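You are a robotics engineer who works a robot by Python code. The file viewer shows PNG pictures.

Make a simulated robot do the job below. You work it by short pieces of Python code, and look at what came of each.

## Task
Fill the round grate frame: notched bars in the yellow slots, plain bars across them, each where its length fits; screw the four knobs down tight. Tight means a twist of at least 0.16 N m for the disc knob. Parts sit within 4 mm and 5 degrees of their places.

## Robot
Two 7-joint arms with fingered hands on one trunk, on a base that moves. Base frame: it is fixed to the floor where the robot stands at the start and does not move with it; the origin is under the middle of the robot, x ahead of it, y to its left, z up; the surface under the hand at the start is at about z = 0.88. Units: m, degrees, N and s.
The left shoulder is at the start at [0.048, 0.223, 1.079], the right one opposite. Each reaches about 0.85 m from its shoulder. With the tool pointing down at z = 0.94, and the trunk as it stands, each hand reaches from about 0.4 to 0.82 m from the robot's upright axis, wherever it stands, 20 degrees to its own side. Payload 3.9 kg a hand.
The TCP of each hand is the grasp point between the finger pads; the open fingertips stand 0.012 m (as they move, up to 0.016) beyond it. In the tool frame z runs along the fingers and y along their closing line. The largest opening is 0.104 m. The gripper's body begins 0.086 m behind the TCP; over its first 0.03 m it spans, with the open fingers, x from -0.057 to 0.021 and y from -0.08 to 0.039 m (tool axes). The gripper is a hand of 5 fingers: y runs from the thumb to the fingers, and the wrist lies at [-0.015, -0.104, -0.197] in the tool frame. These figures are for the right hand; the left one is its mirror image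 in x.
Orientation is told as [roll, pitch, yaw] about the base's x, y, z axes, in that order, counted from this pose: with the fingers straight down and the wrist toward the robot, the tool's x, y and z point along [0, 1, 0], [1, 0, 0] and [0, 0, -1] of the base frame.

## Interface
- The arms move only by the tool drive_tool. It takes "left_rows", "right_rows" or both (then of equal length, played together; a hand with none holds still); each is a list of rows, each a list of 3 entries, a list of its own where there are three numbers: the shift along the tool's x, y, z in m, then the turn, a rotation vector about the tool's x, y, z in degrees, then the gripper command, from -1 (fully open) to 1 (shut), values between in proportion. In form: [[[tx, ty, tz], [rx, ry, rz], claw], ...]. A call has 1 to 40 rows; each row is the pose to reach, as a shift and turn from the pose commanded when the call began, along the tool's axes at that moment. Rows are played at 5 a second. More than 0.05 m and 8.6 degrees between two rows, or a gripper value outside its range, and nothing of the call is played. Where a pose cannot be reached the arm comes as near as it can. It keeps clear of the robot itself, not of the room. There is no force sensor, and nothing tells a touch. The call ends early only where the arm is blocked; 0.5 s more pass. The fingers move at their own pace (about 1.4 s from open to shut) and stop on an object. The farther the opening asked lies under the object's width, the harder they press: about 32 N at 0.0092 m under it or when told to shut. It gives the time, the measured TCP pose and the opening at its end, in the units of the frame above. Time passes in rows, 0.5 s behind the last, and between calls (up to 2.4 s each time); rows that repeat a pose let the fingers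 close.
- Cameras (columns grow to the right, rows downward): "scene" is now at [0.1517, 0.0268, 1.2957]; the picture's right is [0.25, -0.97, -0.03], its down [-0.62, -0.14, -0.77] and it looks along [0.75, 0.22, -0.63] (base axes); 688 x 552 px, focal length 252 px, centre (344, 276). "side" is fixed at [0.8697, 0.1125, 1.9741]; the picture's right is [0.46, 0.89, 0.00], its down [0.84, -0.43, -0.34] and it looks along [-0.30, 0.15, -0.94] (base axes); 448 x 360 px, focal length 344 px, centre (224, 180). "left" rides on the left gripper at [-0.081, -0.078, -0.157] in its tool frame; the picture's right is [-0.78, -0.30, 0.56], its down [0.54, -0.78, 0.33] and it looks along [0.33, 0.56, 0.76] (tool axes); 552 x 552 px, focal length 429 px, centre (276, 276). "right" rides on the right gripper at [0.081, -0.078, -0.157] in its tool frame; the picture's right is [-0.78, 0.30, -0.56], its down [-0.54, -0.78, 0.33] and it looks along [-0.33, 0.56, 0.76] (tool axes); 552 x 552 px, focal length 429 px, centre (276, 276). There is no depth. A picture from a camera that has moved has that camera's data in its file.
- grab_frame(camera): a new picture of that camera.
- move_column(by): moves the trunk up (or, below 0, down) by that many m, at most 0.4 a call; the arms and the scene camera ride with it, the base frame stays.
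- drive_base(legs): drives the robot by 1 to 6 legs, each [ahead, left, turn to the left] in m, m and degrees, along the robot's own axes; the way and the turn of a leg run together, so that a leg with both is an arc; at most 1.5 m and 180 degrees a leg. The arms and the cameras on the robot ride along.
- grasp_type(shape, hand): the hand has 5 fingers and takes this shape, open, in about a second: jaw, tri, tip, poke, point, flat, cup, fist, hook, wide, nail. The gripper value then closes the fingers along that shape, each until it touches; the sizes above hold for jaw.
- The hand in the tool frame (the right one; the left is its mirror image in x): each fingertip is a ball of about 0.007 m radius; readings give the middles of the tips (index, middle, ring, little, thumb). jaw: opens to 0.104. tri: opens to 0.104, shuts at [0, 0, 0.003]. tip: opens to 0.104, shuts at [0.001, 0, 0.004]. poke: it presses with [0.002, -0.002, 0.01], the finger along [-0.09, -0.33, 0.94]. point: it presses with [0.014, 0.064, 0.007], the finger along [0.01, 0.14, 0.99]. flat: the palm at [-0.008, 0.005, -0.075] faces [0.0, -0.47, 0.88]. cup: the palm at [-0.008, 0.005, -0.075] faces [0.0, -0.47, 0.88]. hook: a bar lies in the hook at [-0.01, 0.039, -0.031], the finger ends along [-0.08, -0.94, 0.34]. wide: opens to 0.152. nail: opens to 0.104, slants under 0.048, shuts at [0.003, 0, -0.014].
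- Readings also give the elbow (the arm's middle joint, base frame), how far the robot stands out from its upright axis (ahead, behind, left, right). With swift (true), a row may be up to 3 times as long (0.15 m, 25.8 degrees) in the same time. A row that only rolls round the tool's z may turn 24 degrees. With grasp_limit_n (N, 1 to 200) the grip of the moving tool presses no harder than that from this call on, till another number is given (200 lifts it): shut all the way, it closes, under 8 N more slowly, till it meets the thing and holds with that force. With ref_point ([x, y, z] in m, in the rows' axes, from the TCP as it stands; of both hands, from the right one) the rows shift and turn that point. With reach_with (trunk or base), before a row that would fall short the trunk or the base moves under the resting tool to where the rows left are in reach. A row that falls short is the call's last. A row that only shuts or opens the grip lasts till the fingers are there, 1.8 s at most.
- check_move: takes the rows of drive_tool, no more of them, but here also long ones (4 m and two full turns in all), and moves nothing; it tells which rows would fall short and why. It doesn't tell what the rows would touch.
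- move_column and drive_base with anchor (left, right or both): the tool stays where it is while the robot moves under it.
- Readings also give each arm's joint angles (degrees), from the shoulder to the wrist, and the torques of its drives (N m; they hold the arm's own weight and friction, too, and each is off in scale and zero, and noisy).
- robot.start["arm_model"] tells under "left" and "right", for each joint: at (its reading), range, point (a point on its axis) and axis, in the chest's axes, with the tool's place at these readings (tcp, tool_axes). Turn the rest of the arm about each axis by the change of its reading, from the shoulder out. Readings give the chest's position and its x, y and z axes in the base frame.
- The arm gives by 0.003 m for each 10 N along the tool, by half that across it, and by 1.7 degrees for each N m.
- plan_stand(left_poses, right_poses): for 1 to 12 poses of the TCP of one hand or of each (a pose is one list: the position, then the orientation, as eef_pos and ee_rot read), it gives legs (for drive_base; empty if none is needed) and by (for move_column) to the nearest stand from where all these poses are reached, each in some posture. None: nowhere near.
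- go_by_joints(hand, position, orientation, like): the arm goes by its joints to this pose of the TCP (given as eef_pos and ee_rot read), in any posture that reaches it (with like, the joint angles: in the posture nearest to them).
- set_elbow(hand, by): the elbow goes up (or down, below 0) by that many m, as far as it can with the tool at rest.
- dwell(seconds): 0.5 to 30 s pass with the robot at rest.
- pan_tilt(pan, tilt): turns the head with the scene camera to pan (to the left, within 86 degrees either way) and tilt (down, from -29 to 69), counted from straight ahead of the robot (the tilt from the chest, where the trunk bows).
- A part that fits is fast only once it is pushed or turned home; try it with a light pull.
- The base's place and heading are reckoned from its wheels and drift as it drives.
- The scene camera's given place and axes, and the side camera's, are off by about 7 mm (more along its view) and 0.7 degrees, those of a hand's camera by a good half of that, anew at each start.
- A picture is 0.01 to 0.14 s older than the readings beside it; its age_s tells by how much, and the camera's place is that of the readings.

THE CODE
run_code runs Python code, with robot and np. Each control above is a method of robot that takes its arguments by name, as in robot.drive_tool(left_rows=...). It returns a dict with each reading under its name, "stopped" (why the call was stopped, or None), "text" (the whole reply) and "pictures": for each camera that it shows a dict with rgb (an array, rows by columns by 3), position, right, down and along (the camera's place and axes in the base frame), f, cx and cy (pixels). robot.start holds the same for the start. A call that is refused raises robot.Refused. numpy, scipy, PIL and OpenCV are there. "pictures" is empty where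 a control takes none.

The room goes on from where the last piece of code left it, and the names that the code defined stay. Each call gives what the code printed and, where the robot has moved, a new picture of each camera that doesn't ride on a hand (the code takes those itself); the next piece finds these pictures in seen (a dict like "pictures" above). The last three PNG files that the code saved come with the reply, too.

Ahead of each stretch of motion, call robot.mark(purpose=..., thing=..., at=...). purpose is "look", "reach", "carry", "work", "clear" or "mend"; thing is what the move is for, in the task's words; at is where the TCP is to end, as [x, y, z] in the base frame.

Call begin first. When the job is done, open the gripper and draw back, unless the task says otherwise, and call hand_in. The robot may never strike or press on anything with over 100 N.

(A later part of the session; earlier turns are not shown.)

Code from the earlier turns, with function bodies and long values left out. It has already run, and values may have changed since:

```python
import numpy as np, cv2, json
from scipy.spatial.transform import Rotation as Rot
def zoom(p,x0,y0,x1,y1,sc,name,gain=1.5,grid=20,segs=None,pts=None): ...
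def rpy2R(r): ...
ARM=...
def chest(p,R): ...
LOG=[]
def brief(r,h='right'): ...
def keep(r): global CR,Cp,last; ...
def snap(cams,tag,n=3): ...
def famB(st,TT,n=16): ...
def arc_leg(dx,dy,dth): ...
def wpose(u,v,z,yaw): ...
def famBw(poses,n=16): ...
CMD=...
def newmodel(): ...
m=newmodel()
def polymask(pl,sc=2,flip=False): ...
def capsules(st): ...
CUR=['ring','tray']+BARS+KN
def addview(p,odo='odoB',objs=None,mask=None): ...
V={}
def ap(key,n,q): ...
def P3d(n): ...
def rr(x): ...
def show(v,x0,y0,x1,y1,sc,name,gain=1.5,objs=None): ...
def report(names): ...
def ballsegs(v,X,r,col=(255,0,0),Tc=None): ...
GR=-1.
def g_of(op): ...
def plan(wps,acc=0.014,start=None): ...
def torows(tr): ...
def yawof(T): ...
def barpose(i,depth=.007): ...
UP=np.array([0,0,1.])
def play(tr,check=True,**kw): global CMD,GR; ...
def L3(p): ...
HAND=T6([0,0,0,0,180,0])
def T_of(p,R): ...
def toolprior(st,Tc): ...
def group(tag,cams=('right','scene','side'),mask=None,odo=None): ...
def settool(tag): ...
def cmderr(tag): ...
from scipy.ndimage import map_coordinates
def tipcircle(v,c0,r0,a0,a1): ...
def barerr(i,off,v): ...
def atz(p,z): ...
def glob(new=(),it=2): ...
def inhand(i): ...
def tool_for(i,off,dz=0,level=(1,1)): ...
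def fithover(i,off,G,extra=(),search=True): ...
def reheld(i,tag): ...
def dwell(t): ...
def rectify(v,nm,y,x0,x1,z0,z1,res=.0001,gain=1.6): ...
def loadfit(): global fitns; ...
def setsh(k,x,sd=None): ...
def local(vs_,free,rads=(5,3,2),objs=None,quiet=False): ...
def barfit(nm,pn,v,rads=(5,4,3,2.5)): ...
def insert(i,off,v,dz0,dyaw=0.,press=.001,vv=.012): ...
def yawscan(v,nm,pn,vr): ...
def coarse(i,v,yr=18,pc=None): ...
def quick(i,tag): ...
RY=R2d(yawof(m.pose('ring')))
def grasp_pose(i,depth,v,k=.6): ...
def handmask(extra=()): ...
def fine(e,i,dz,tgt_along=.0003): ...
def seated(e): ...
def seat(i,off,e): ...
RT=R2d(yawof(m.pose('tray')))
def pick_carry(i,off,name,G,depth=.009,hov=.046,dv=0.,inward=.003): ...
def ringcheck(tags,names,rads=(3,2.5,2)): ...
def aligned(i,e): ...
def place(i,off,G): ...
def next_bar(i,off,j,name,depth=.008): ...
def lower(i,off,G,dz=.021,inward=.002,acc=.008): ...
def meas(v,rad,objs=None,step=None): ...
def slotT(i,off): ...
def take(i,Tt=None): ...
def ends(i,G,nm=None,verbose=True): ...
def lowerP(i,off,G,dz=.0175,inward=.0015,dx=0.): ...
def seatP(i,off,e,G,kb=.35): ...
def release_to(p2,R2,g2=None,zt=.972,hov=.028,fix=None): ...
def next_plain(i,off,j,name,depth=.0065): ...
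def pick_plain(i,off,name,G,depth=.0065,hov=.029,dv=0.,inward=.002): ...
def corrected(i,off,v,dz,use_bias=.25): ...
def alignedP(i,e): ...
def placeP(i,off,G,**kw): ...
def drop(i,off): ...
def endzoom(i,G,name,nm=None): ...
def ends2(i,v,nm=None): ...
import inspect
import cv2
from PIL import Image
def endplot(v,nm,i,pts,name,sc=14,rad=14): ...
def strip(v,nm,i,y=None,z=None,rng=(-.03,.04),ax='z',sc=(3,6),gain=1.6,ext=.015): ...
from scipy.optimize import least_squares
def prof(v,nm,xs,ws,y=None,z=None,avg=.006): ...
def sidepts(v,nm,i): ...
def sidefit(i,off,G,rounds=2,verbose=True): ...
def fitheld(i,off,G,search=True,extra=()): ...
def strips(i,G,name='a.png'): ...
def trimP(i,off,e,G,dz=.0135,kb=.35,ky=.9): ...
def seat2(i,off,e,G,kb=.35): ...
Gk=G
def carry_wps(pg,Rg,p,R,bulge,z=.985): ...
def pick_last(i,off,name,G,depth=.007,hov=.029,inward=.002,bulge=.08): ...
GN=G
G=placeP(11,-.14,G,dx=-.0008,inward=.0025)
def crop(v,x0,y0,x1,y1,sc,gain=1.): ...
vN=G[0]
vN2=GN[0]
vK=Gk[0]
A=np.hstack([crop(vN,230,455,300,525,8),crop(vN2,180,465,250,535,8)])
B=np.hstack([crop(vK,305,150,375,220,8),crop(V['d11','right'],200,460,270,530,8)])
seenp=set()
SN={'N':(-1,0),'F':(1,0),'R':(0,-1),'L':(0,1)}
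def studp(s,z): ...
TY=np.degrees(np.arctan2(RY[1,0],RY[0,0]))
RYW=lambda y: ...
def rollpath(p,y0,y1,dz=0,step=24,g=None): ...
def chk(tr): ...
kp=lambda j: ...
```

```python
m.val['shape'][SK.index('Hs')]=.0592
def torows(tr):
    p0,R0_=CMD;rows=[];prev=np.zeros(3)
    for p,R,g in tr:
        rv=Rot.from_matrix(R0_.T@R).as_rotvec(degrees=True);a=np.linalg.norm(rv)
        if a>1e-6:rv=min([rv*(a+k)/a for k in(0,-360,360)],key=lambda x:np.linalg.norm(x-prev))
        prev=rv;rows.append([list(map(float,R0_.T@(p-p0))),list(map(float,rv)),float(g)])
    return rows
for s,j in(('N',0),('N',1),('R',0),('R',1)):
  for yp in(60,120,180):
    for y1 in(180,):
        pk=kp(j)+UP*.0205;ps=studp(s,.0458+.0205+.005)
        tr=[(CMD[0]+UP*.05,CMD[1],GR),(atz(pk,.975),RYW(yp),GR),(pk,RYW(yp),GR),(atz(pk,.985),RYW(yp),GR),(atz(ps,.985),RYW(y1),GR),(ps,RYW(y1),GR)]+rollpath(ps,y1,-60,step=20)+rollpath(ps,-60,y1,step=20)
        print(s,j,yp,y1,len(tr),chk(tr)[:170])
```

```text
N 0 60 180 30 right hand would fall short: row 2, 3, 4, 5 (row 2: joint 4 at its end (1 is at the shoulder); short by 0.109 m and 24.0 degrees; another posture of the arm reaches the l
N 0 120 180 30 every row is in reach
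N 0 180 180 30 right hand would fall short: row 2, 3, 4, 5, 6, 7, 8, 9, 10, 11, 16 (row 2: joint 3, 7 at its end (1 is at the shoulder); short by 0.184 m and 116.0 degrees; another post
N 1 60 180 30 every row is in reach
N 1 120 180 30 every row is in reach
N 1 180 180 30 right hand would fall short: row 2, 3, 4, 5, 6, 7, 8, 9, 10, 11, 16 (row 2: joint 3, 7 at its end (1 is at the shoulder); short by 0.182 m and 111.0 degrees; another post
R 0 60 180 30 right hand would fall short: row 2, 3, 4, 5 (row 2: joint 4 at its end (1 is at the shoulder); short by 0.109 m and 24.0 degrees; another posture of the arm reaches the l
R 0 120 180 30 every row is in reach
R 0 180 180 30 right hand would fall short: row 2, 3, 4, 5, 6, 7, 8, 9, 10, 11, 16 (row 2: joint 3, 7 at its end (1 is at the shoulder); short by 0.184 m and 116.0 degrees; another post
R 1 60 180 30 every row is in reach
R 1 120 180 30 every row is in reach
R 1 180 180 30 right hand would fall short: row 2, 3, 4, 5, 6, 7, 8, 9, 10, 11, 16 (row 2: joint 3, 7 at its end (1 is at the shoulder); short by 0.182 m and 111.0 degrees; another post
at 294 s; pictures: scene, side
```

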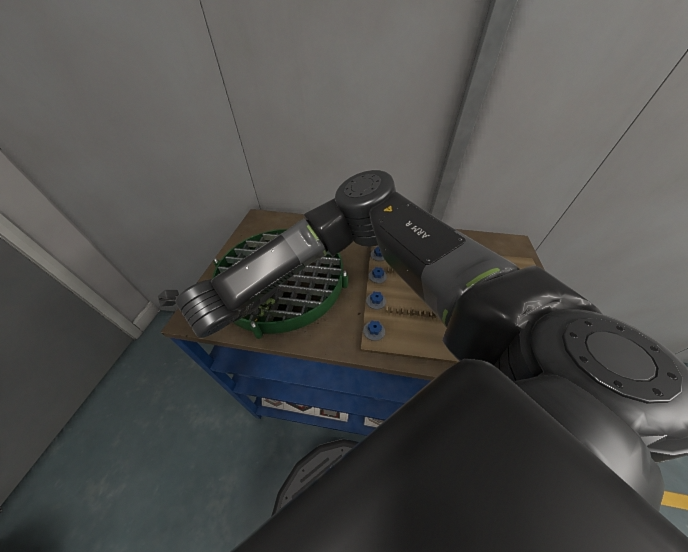

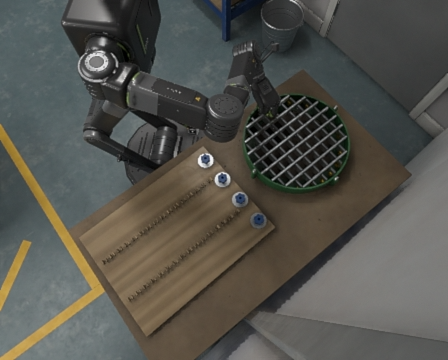

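```python
tiles=[]
for tag in('c11','d11','s11'):
    v=V[tag,'right'];c=m.cam(v)[:3,3];b=studp('N',0);a0=np.arctan2(*(c-b)[1::-1])
    off=np.array([0,-.55]);aa=a0+np.radians(np.linspace(-100,100,340));zz=np.arange(.061,.043,-.00002);A_,Z_=np.meshgrid(aa,zz)
    P=np.c_[b[0]+.0039*np.cos(A_.ravel()),b[1]+.0039*np.sin(A_.ravel()),b[2]+Z_.ravel()];uv=m.prj(v,P)-off
    o=np.stack([map_coordinates(v['rgb'][...,k].astype(float),[uv[:,1]-.5,uv[:,0]-.5],order=3).reshape(A_.shape) for k in range(3)],-1);o=np.ascontiguousarray(np.clip(o*1.25,0,255).astype(np.uint8))
    for z in range(44,61,2):
        r=int((.061-z/1e3)/.00002);o[r,:20]=(255,255,0);cv2.putText(o,str(z),(22,r+5),0,.5,(255,255,0),1)
    tiles.append(o)
Image.fromarray(np.hstack(tiles)).save('a.png')
```

```text
at 294 s; pictures: a.png
```

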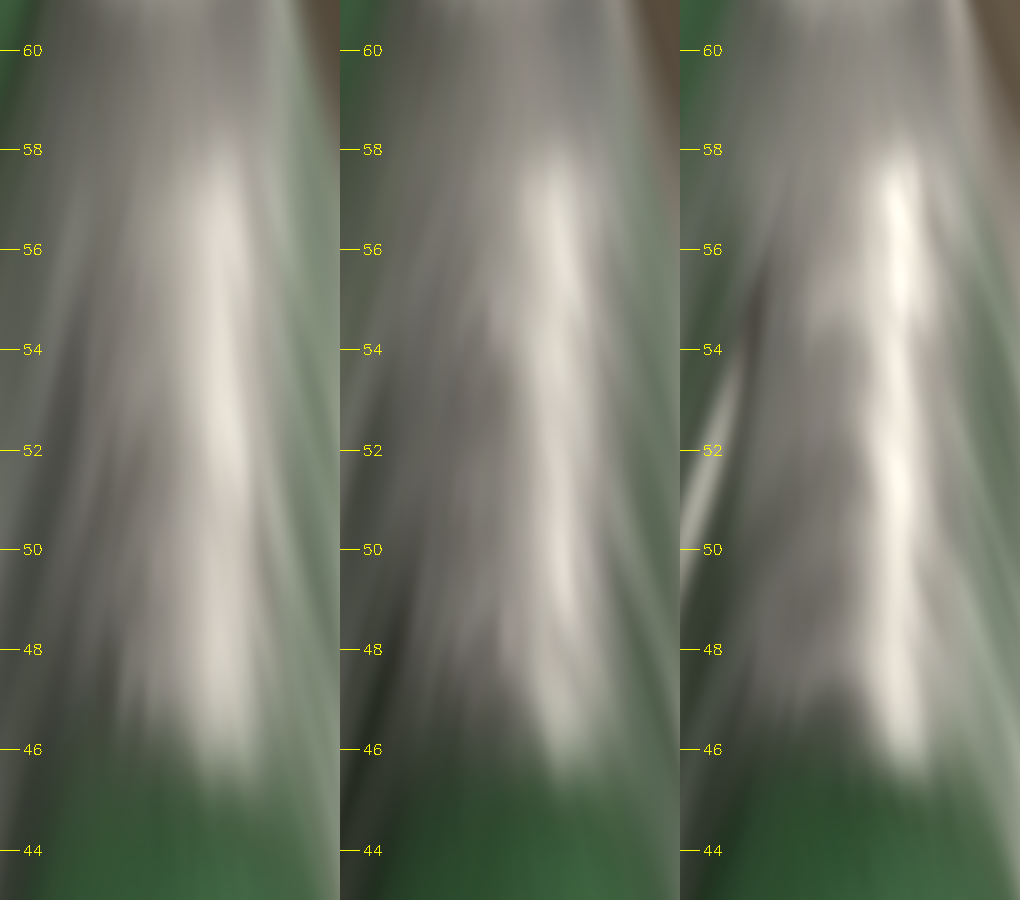

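```python
HK=.0205;GK=g_of(.046)
def knobpose(j,y):
    T=m.pose(f'k{j}');return T[:3,3]+UP*HK,rpy2R([0,0,yawof(T)+y])
pk,Rk=knobpose(0,120)
tr=release_to(pk,Rk,g2=GK,hov=.022)
print(len(tr),chk(tr))
robot.mark(purpose='reach',thing='first knob',at=L3(pk));r=play(tr);drop(11,-.14)
print(r['right_fingertips'],r['right_elbow'])
Q=snap(('right',),'tmp');zoom(Q['right'],0,0,552,552,2,'a.png',gain=1.3,grid=50)
```

```text
24 every row is in reach
rows 24 t 300.6 stopped None err mm [-0.9  1.1  1.7] deg [0.3 0.1 0. ] open 0.0456 q [102.5, 89.9, -124.1, 127.7, 106.9, -46.1, -54.0]
[[0.0099, 0.0296, 0.0039], [-0.0075, 0.0298, 0.0038], [-0.025, -0.0081, -0.0549], [-0.0355, -0.0076, -0.0621], [0.0003, -0.0305, 0.0037]] [0.5042, -0.106, 1.2288]
at 301 s; pictures: scene, side, a.png
```

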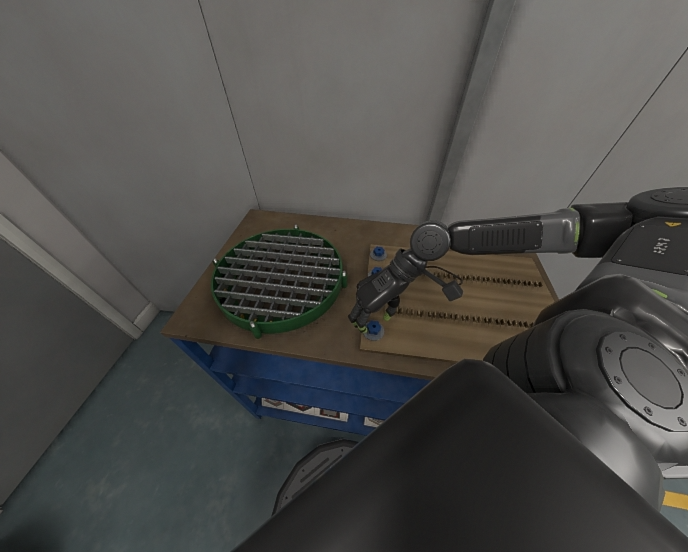

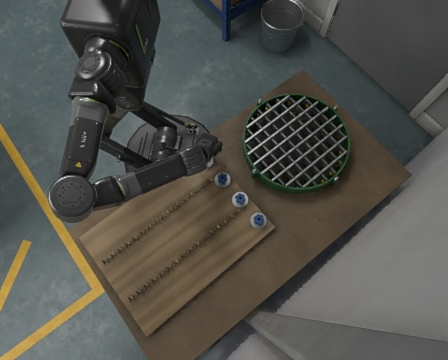

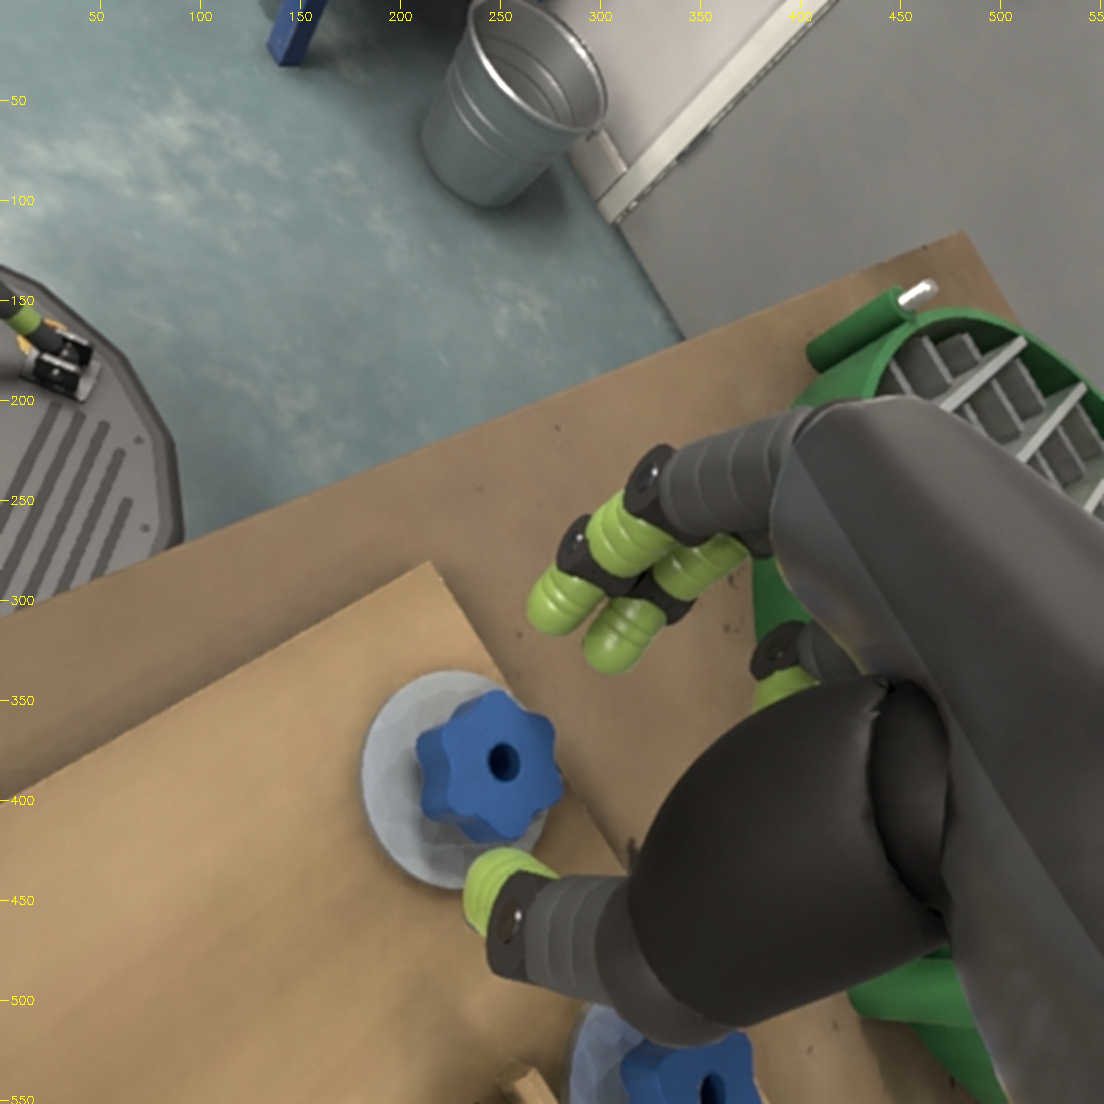

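```python
PK=[(1104,520),(915,388),(815,400),(735,415),(650,438),(618,470),(600,490),(555,520),(548,565),(520,600),(528,635),(560,643),(578,665),(615,682),(650,660),(700,625),(745,580),(775,580),(780,615),(745,640),(748,705),(690,740),(635,810),(622,868),(560,868),(520,840),(470,855),(456,900),(462,935),(482,975),(560,1000),(600,1010),(660,1052),(730,1035),(945,935),(1010,1104),(1104,1104)]
MK=polymask(PK)
G=group('hk0',mask=MK);local(G,[],rads=(3,2));cmderr('hk0')
names=['r12','r7','r14','r5','r2','r9','r0','r11']
local(G,['k0']+names,rads=(2.5,2));report(['k0']+names)
vs={v['cam']:v for v in G}
show(vs['scene'],200,215,360,345,7,'a.png',gain=1.7);show(vs['side'],235,85,360,200,9,'b.png',gain=1.5);show(vs['right'],150,100,552,480,3,'c.png',gain=1.3)
```

```text
[('right', 444, 0.32), ('scene', 1128, 0.15), ('side', 1023, 0.27)]
hk0 fit-cmd mm [-0.8  1.   1.8] deg [0.22 0.06 0.14] | eef [-0.9  1.1  1.7] cam [-0.6  1.4  3. ]
[('right', 438, 0.21), ('scene', 1138, 0.15), ('side', 1031, 0.29)]
k0 [-134.18  240.72    0.      0.      0.      0.2 ] +- [0.1  0.13 0.   0.   0.   0.9 ]
r12 [138.44   0.16  23.23   0.15   0.   -90.04] +- [0.39 0.9  0.27 0.89 0.14 0.23]
r7 [ 99.27  -0.08  23.31  -0.08   0.   -90.01] +- [0.38 0.88 0.26 0.88 0.14 0.17]
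r14 [ 59.01  -0.45  23.32   0.18   0.03 -90.13] +- [0.39 0.76 0.31 0.89 0.13 0.15]
r5 [ 19.63  -0.2   23.46  -0.22   0.04 -90.32] +- [0.38 0.88 0.3  0.89 0.13 0.14]
r2 [-20.78  -0.04  23.41   0.1    0.   -90.02] +- [0.37 0.91 0.3  0.88 0.13 0.14]
r9 [-60.    -0.28  23.39   0.13   0.05 -90.42] +- [0.39 0.91 0.3  0.89 0.13 0.14]
r0 [-100.96    0.27   23.39    0.18    0.05  -89.97] +- [0.35 0.91 0.29 0.82 0.13 0.11]
r11 [-140.66    0.4    23.26   -0.02    0.02  -89.76] +- [0.33 0.91 0.31 0.8  0.14 0.14]
at 301 s; pictures: a.png, b.png, c.png
```

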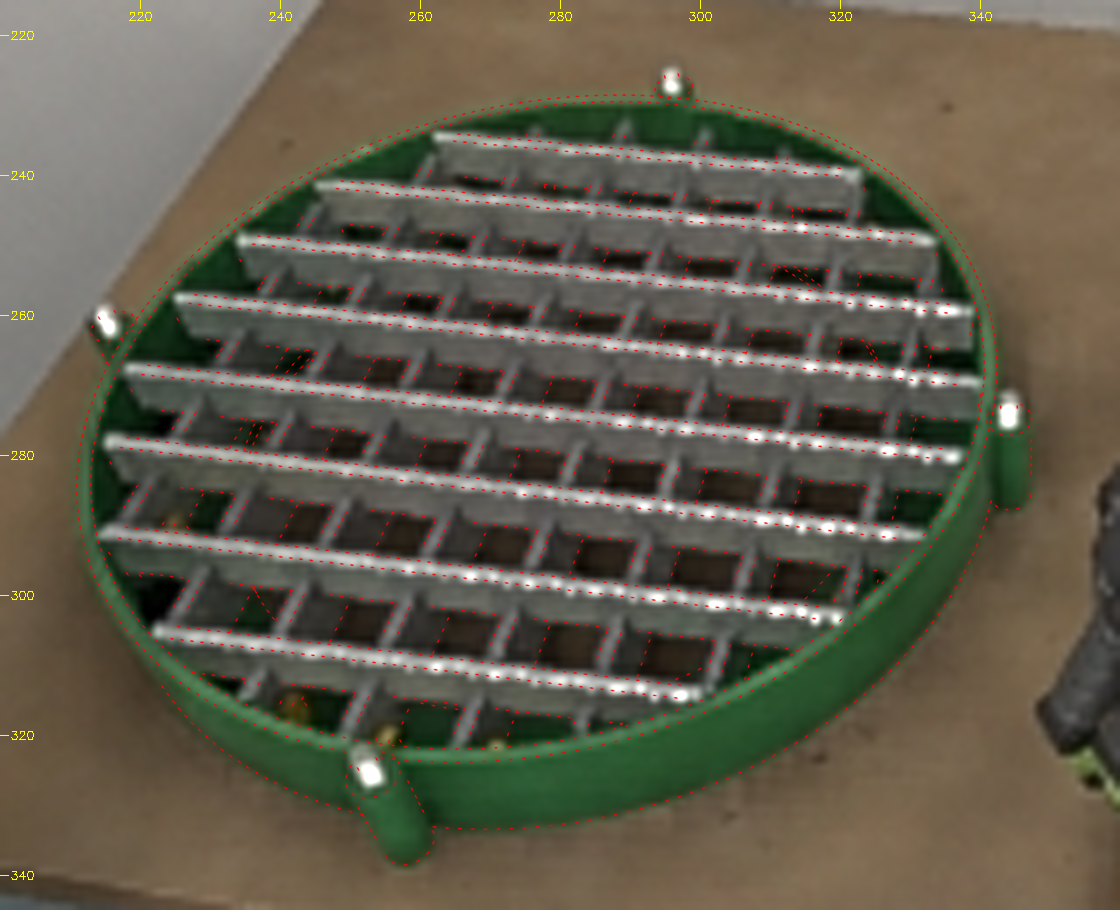

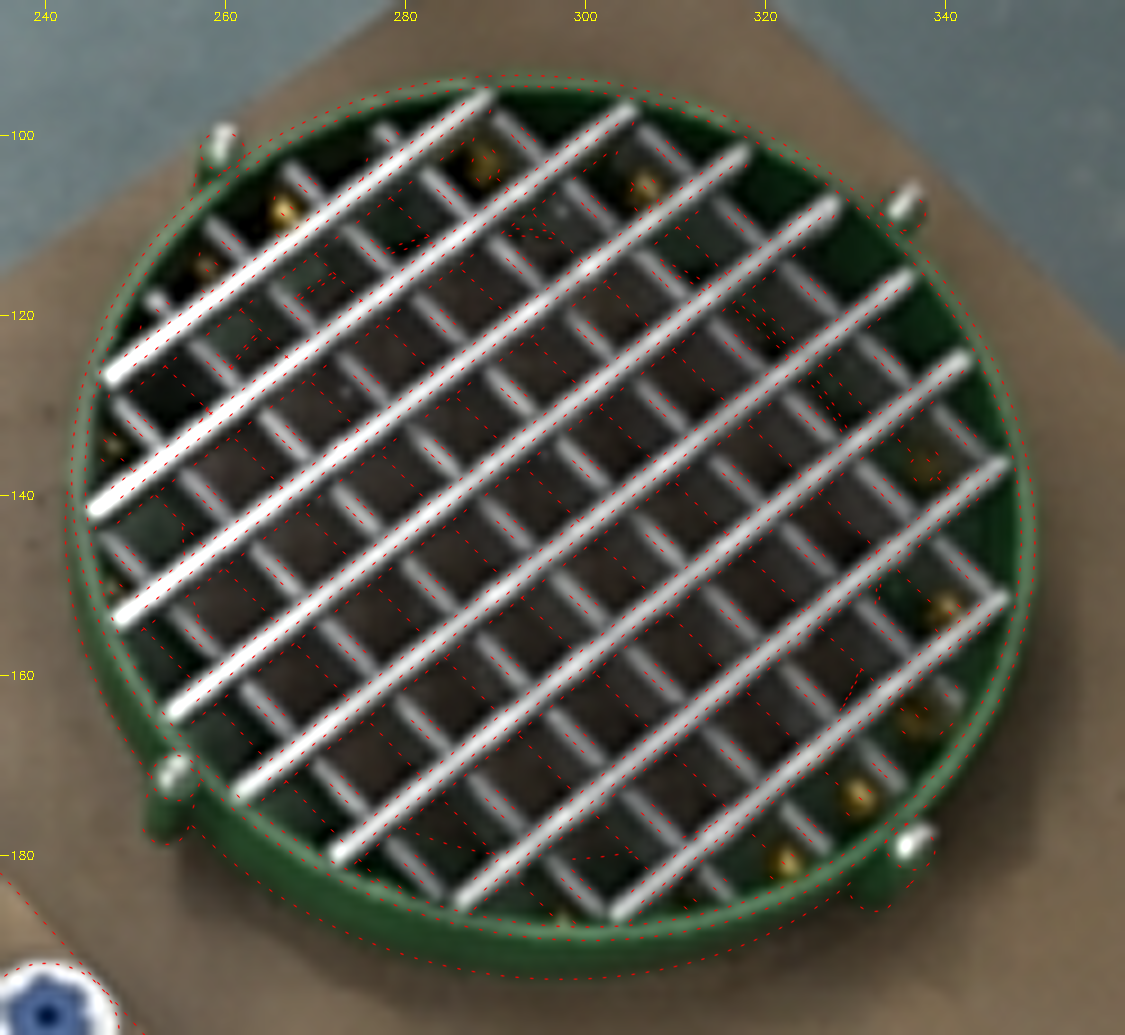

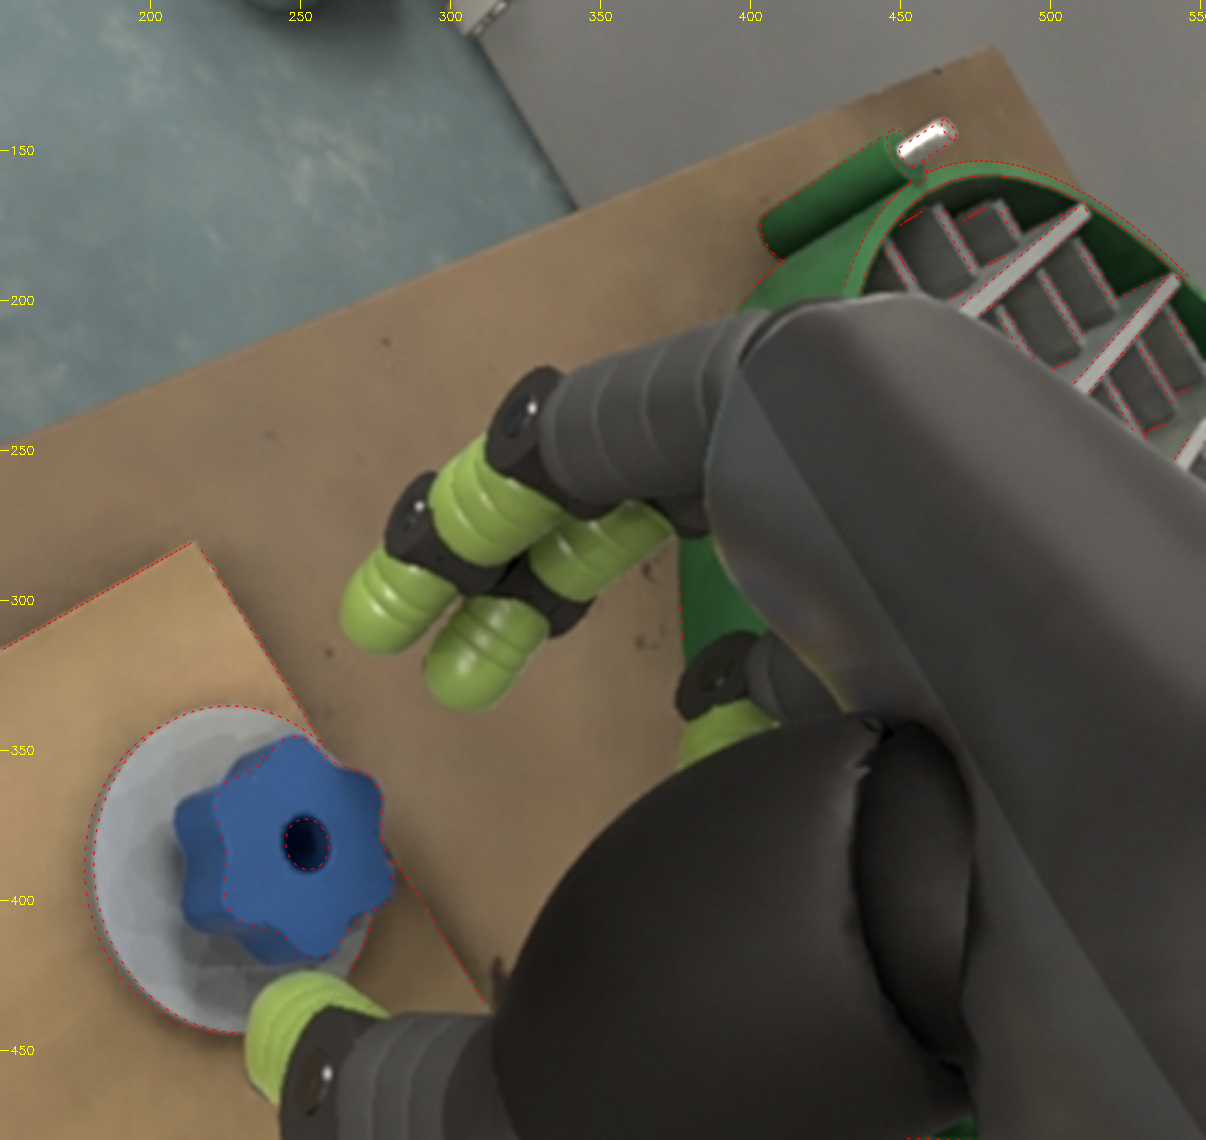

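```python
GKH=g_of(.0225)
def kgrasp(j,y,G,k=.4,name='knob'):
    pk,Rk=knobpose(j,y);v=G[0];ep=m.tool(v)[:3,3]-v['state']['cmd'][0];pk=pk-k*ep
    tr=plan([dict(p=pk,R=Rk,v=.012)]);tr.append((pk,Rk,GKH))
    robot.mark(purpose='reach',thing=name,at=L3(pk));r=play(tr);print('tips',[r['right_fingertips'][j] for j in(0,1,4)]);return r
r=kgrasp(0,120,G,name='first knob')
Q=snap(('right',),'tmp');zoom(Q['right'],0,0,552,552,2,'a.png',gain=1.3,grid=50);zoom(Q['right'],170,270,350,450,6,'b.png',gain=1.3,grid=20)
```

```text
rows 4 t 302.9 stopped None err mm [-0.2 -0.2  1.1] deg [ 0.3  0.1 -0.2] open 0.0253 q [99.3, 88.2, -125.9, 125.8, 106.5, -41.8, -56.5]
tips [[0.0084, 0.019, 0.0026], [-0.0084, 0.0202, 0.0031], [-0.0003, -0.0187, 0.0013]]
at 303 s; pictures: scene, side, a.png, b.png
```

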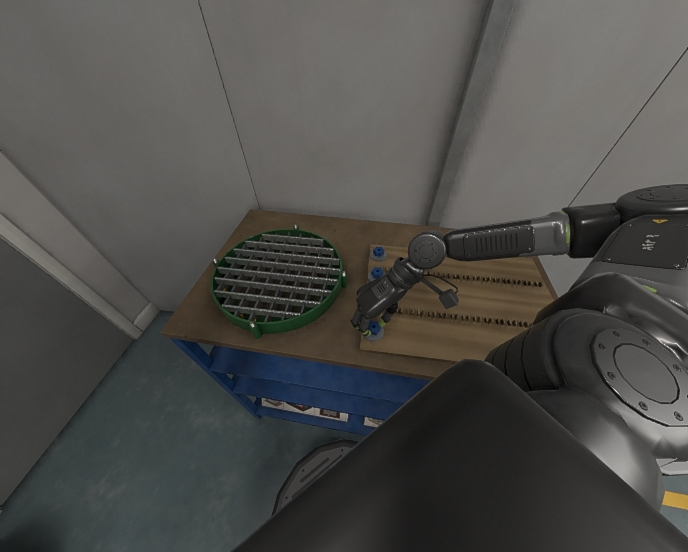

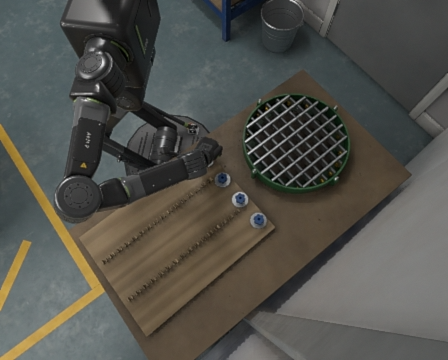

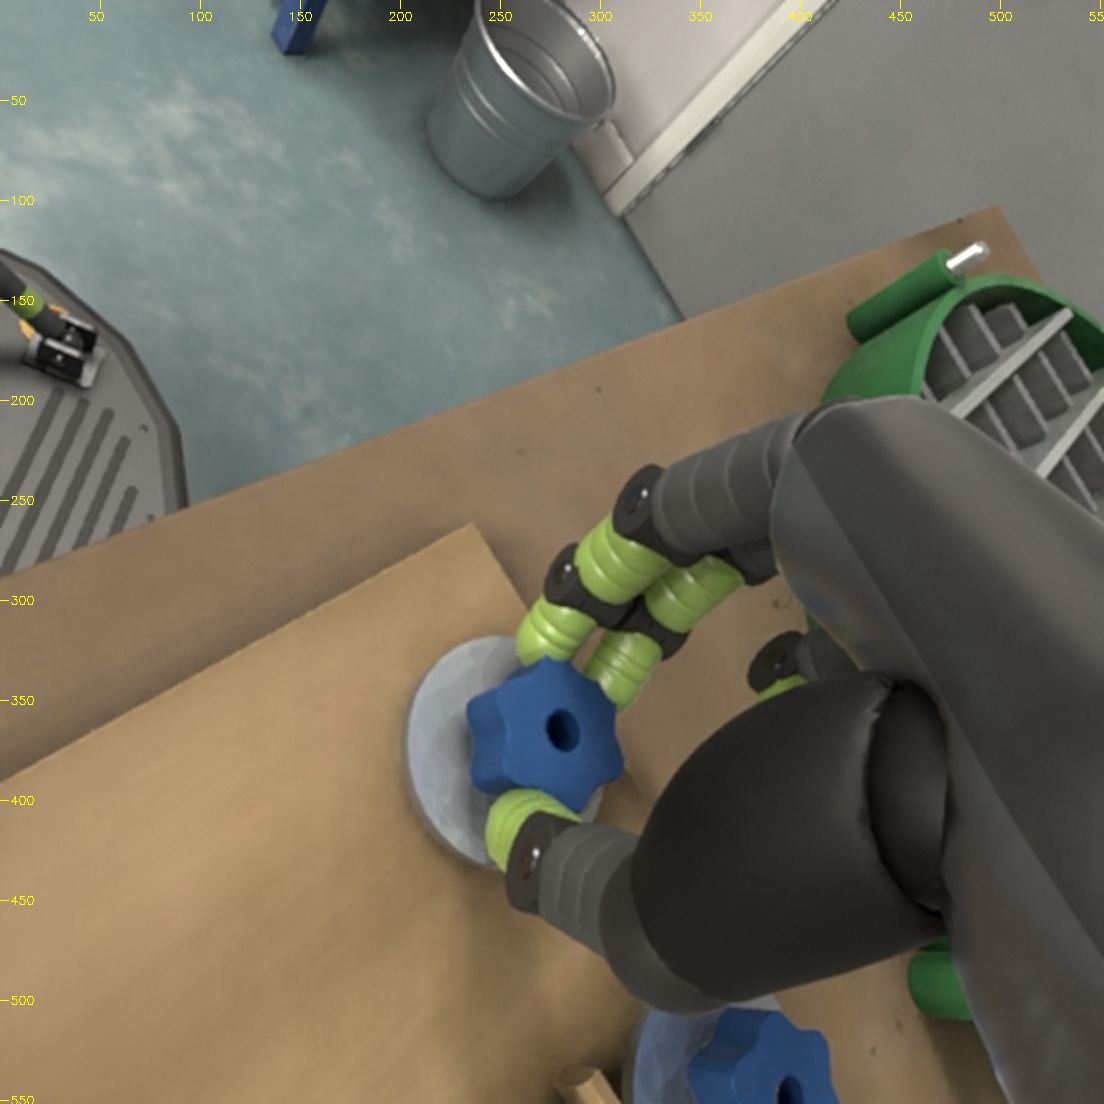

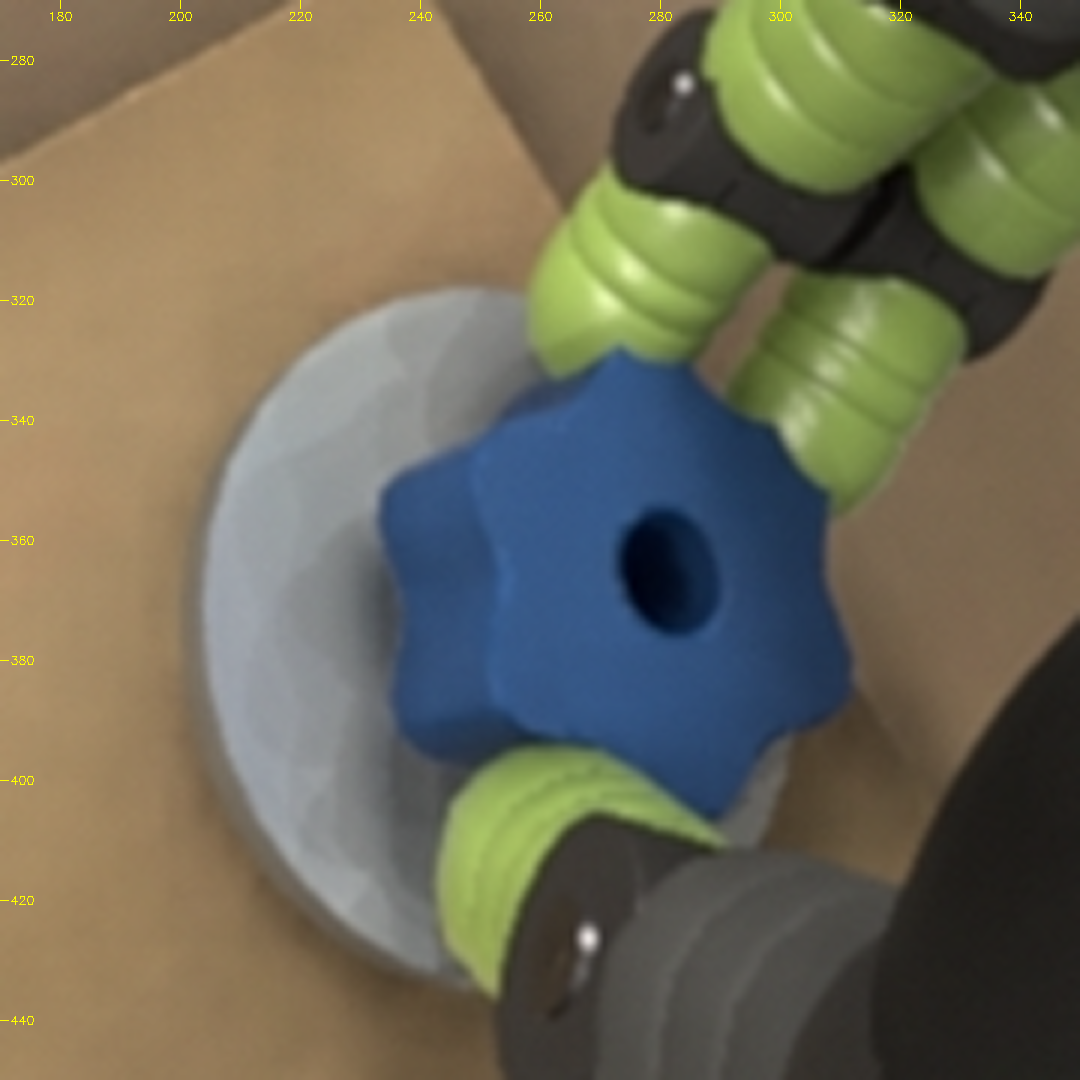

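```python
PH=[(1104,520),(915,388),(815,400),(735,425),(645,458),(610,490),(600,515),(550,555),(538,595),(508,630),(512,665),(545,668),(575,668),(600,692),(625,718),(650,695),(700,650),(745,592),(778,585),(800,622),(745,645),(745,705),(690,735),(635,810),(615,818),(585,815),(550,785),(505,785),(478,815),(482,860),(500,880),(508,912),(600,962),(650,1012),(730,1018),(945,932),(1010,1104),(1104,1104)]
MH=polymask(PH)
def ktake(j):
    v=group(f'gk{j}',cams=('right',),mask=MH)[0];m.sd[f'k{j}'][[0,1,5]]=.002,.002,8
    local([v],[f'k{j}'],rads=(5,3,2));cmderr(f'gk{j}');report([f'k{j}'])
    e=toe(np.linalg.inv(m.pose('hand',v))@m.pose(f'k{j}'));print('in hand',np.round(e*[1e3,1e3,1e3,1,1,1],2))
    m.addobj(f'q{j}',('knob',0),'hand',e,[.001,.001,.0008,3,3,6]);CUR.remove(f'k{j}');CUR.append(f'q{j}');return v
v=ktake(0);show(v,170,270,350,450,6,'c.png',gain=1.3)
HS=.0592;HB=.0458
def ktool(j,s,y,z,k=1.):
    # tool pose that puts the held knob's foot over stud s at height z, hand yaw y, knob upright
    Tk=HAND@T6(m.val[f'q{j}']);R=RYW(y);ax=R@Tk[:3,2];w=np.cross(ax,UP);R=Rot.from_rotvec(k*w).as_matrix()@R
    return studp(s,z)-R@Tk[:3,3],R
p,R=ktool(0,'N',180,HS+.006);pg=CMD[0]
tr=plan([dict(p=pg+UP*.012,v=.014,b=0),dict(p=atz(pg,.995),v=.03,b=.04),dict(p=atz(p,.995),R=R,b=.025),dict(p=p,v=.012)],acc=.007)
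print(len(tr),chk(tr+[(p-UP*.015,R,GR)]+rollpath(p-UP*.015,180,-60,step=20)))
robot.mark(purpose='carry',thing='first knob',at=L3(p-UP*.014));r=play(tr);print('tips',[r['right_fingertips'][j] for j in(0,1,4)],r['right_elbow'])
G=group('ck0',mask=MH);local(G,['q0'],rads=(4,3,2));report(['q0']);cmderr('ck0');show(G[0],0,0,552,552,2,'a.png',gain=1.3)
```

```text
[('right', 426, 0.25)]
gk0 fit-cmd mm [0.4 0.3 1.1] deg [0.21 0.05 0.02] | eef [-0.2 -0.2  1.1] cam [0.4 0.1 1.5]
k0 [-134.78  241.32    0.      0.      0.     -0.99] +- [0.09 0.15 0.   0.   0.   1.17]
in hand [ -0.79   1.23 -20.8   -0.22  -0.06 -31.21]
17 every row is in reach
rows 17 t 307.4 stopped None err mm [0.  0.6 2.4] deg [-0.2 -0.1 -0. ] open 0.0267 q [91.1, 21.9, -103.8, 75.4, 132.5, -76.3, -93.3]
tips [[0.0076, 0.0216, 0.0042], [-0.0084, 0.0202, 0.0031], [-0.0003, -0.0187, 0.0013]] [0.4984, 0.2613, 1.2357]
[('right', 508, 0.28), ('scene', 706, 0.14), ('side', 925, 0.26)]
q0 [ -0.88   0.53 -21.3    0.17  -2.28 -32.42] +- [0.16 0.17 0.32 0.49 0.39 1.62]
ck0 fit-cmd mm [-1.5  0.4  2.4] deg [-0.14  0.15 -0.09] | eef [0.  0.6 2.4] cam [-1.3  1.9  2.2]
at 307 s; pictures: scene, side, c.png, a.png
```

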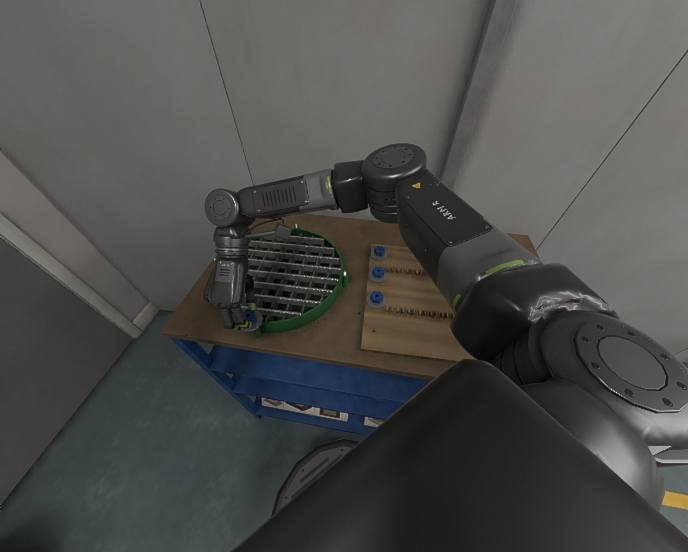

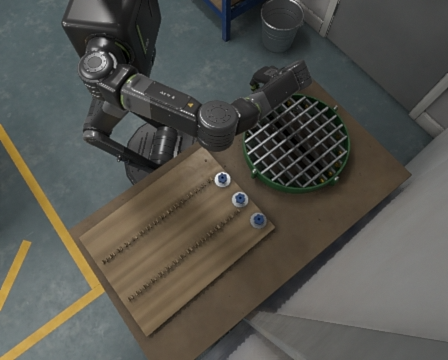

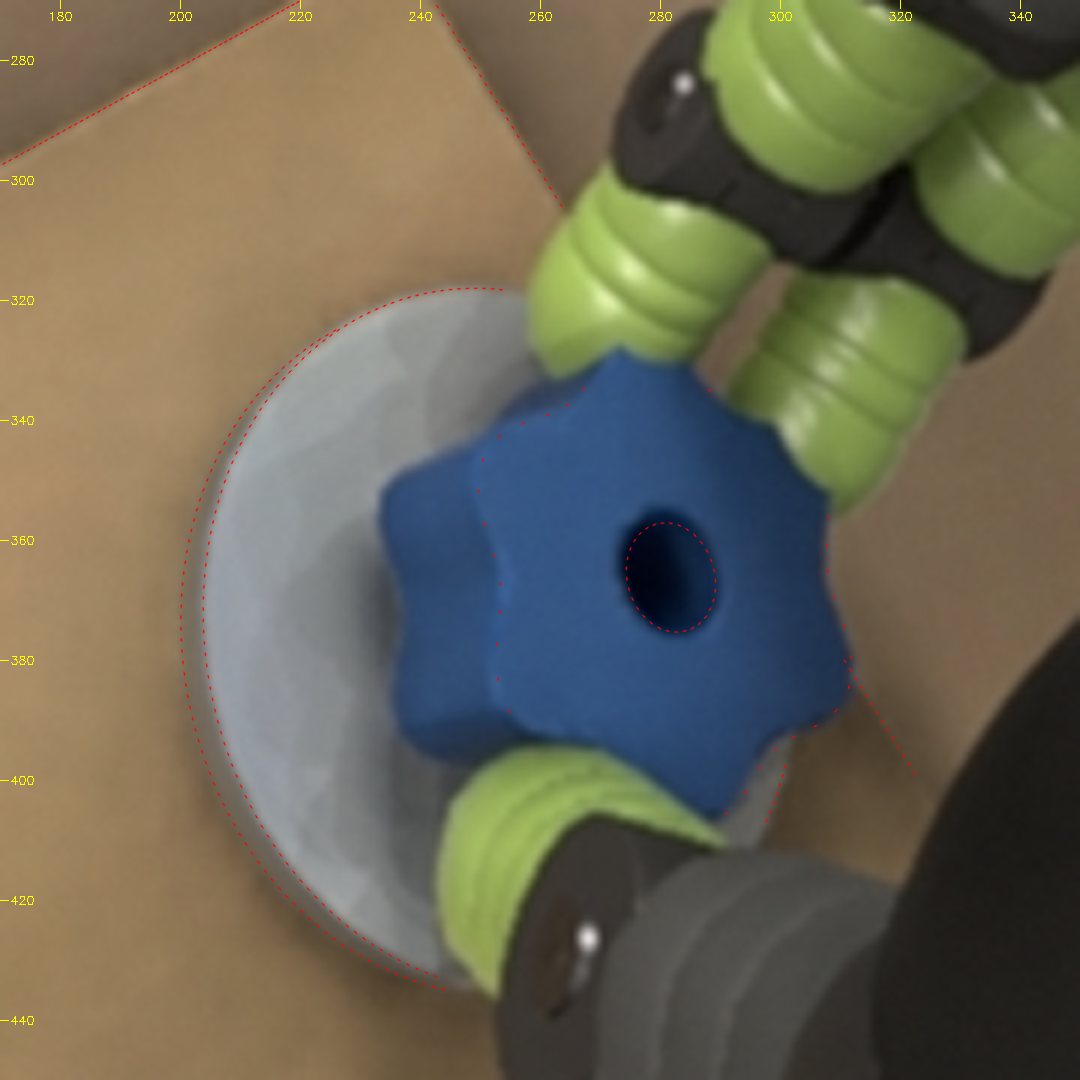

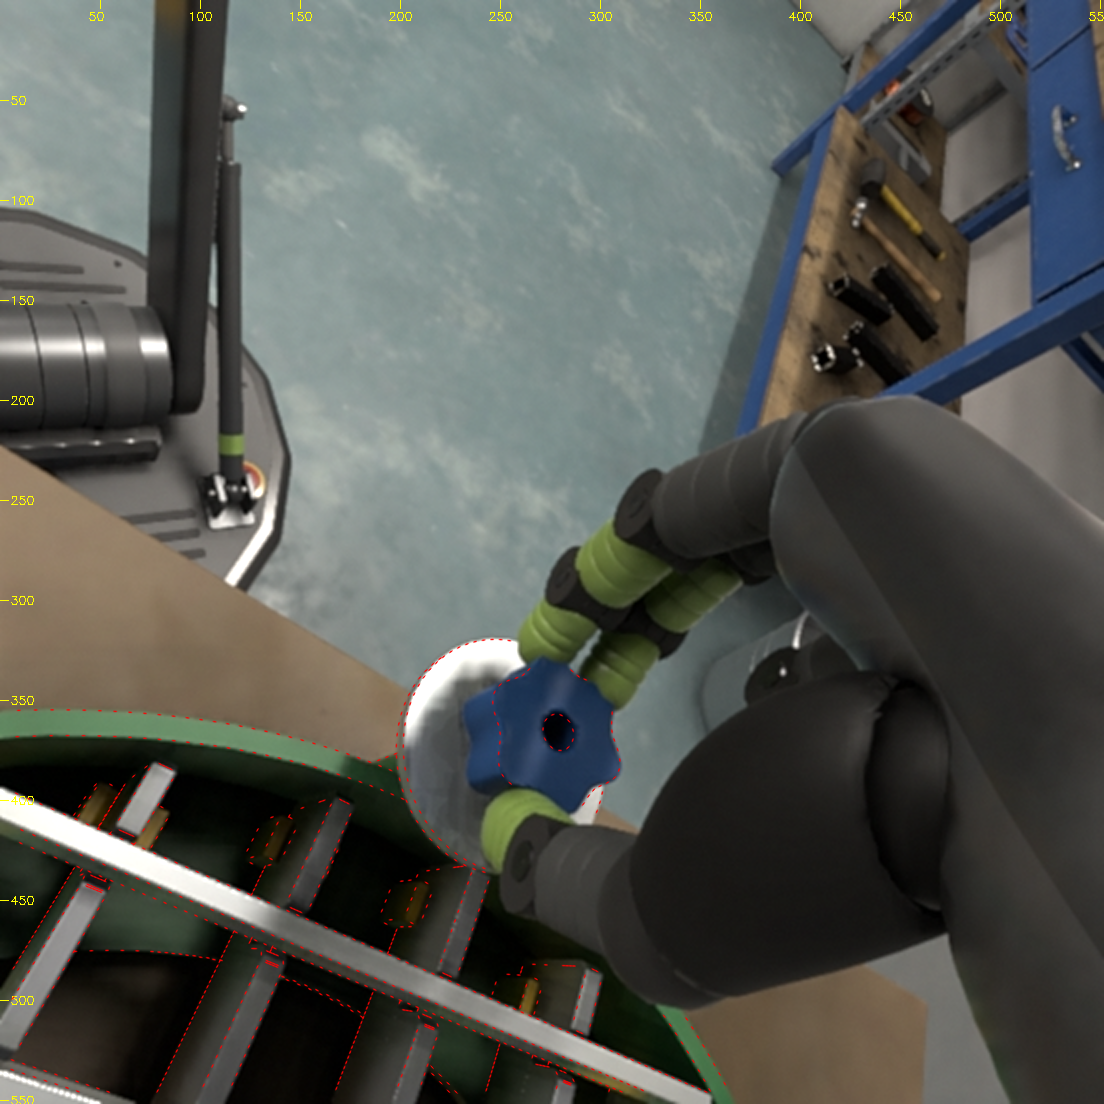

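```python
def kerr(j,s,v,nm=None,verbose=True):
    T=m.pose(nm or f'q{j}',v);d=RY.T@(T[:3,3]-studp(s,HB));ax=RY.T@T[:3,2]
    if verbose:print(f'knob {j} foot vs boss {s}: u {d[0]*1e3:.1f} v {d[1]*1e3:.1f} up {d[2]*1e3:.1f} mm; tilt u {np.degrees(ax[0]):.1f} v {np.degrees(ax[1]):.1f}; yaw {(yawof(T)-TY)%60:.1f}')
    return d,ax
kerr(0,'N',G[0]);vs={v['cam']:v for v in G}
show(vs['right'],170,270,350,450,6,'c.png',gain=1.3);show(vs['scene'],230,300,280,345,20,'a.png',gain=1.7)
zoom(vs['scene'],350,310,400,355,16,'b.png',gain=1.5,grid=20)
print([(q['obj'],len(q['uv'])) for v in G for q in v['ms'] if q['obj'][0]=='q'],m.err['t_ck0'])
```

```text
knob 0 foot vs boss N: u -0.8 v 0.5 up 21.3 mm; tilt u -0.7 v -2.0; yaw 57.5
[('q0', 55), ('q0', 10)] [0.0001 0.0001 0.0001 0.0691 0.0633 0.0233]
at 307 s; pictures: c.png, a.png, b.png
```

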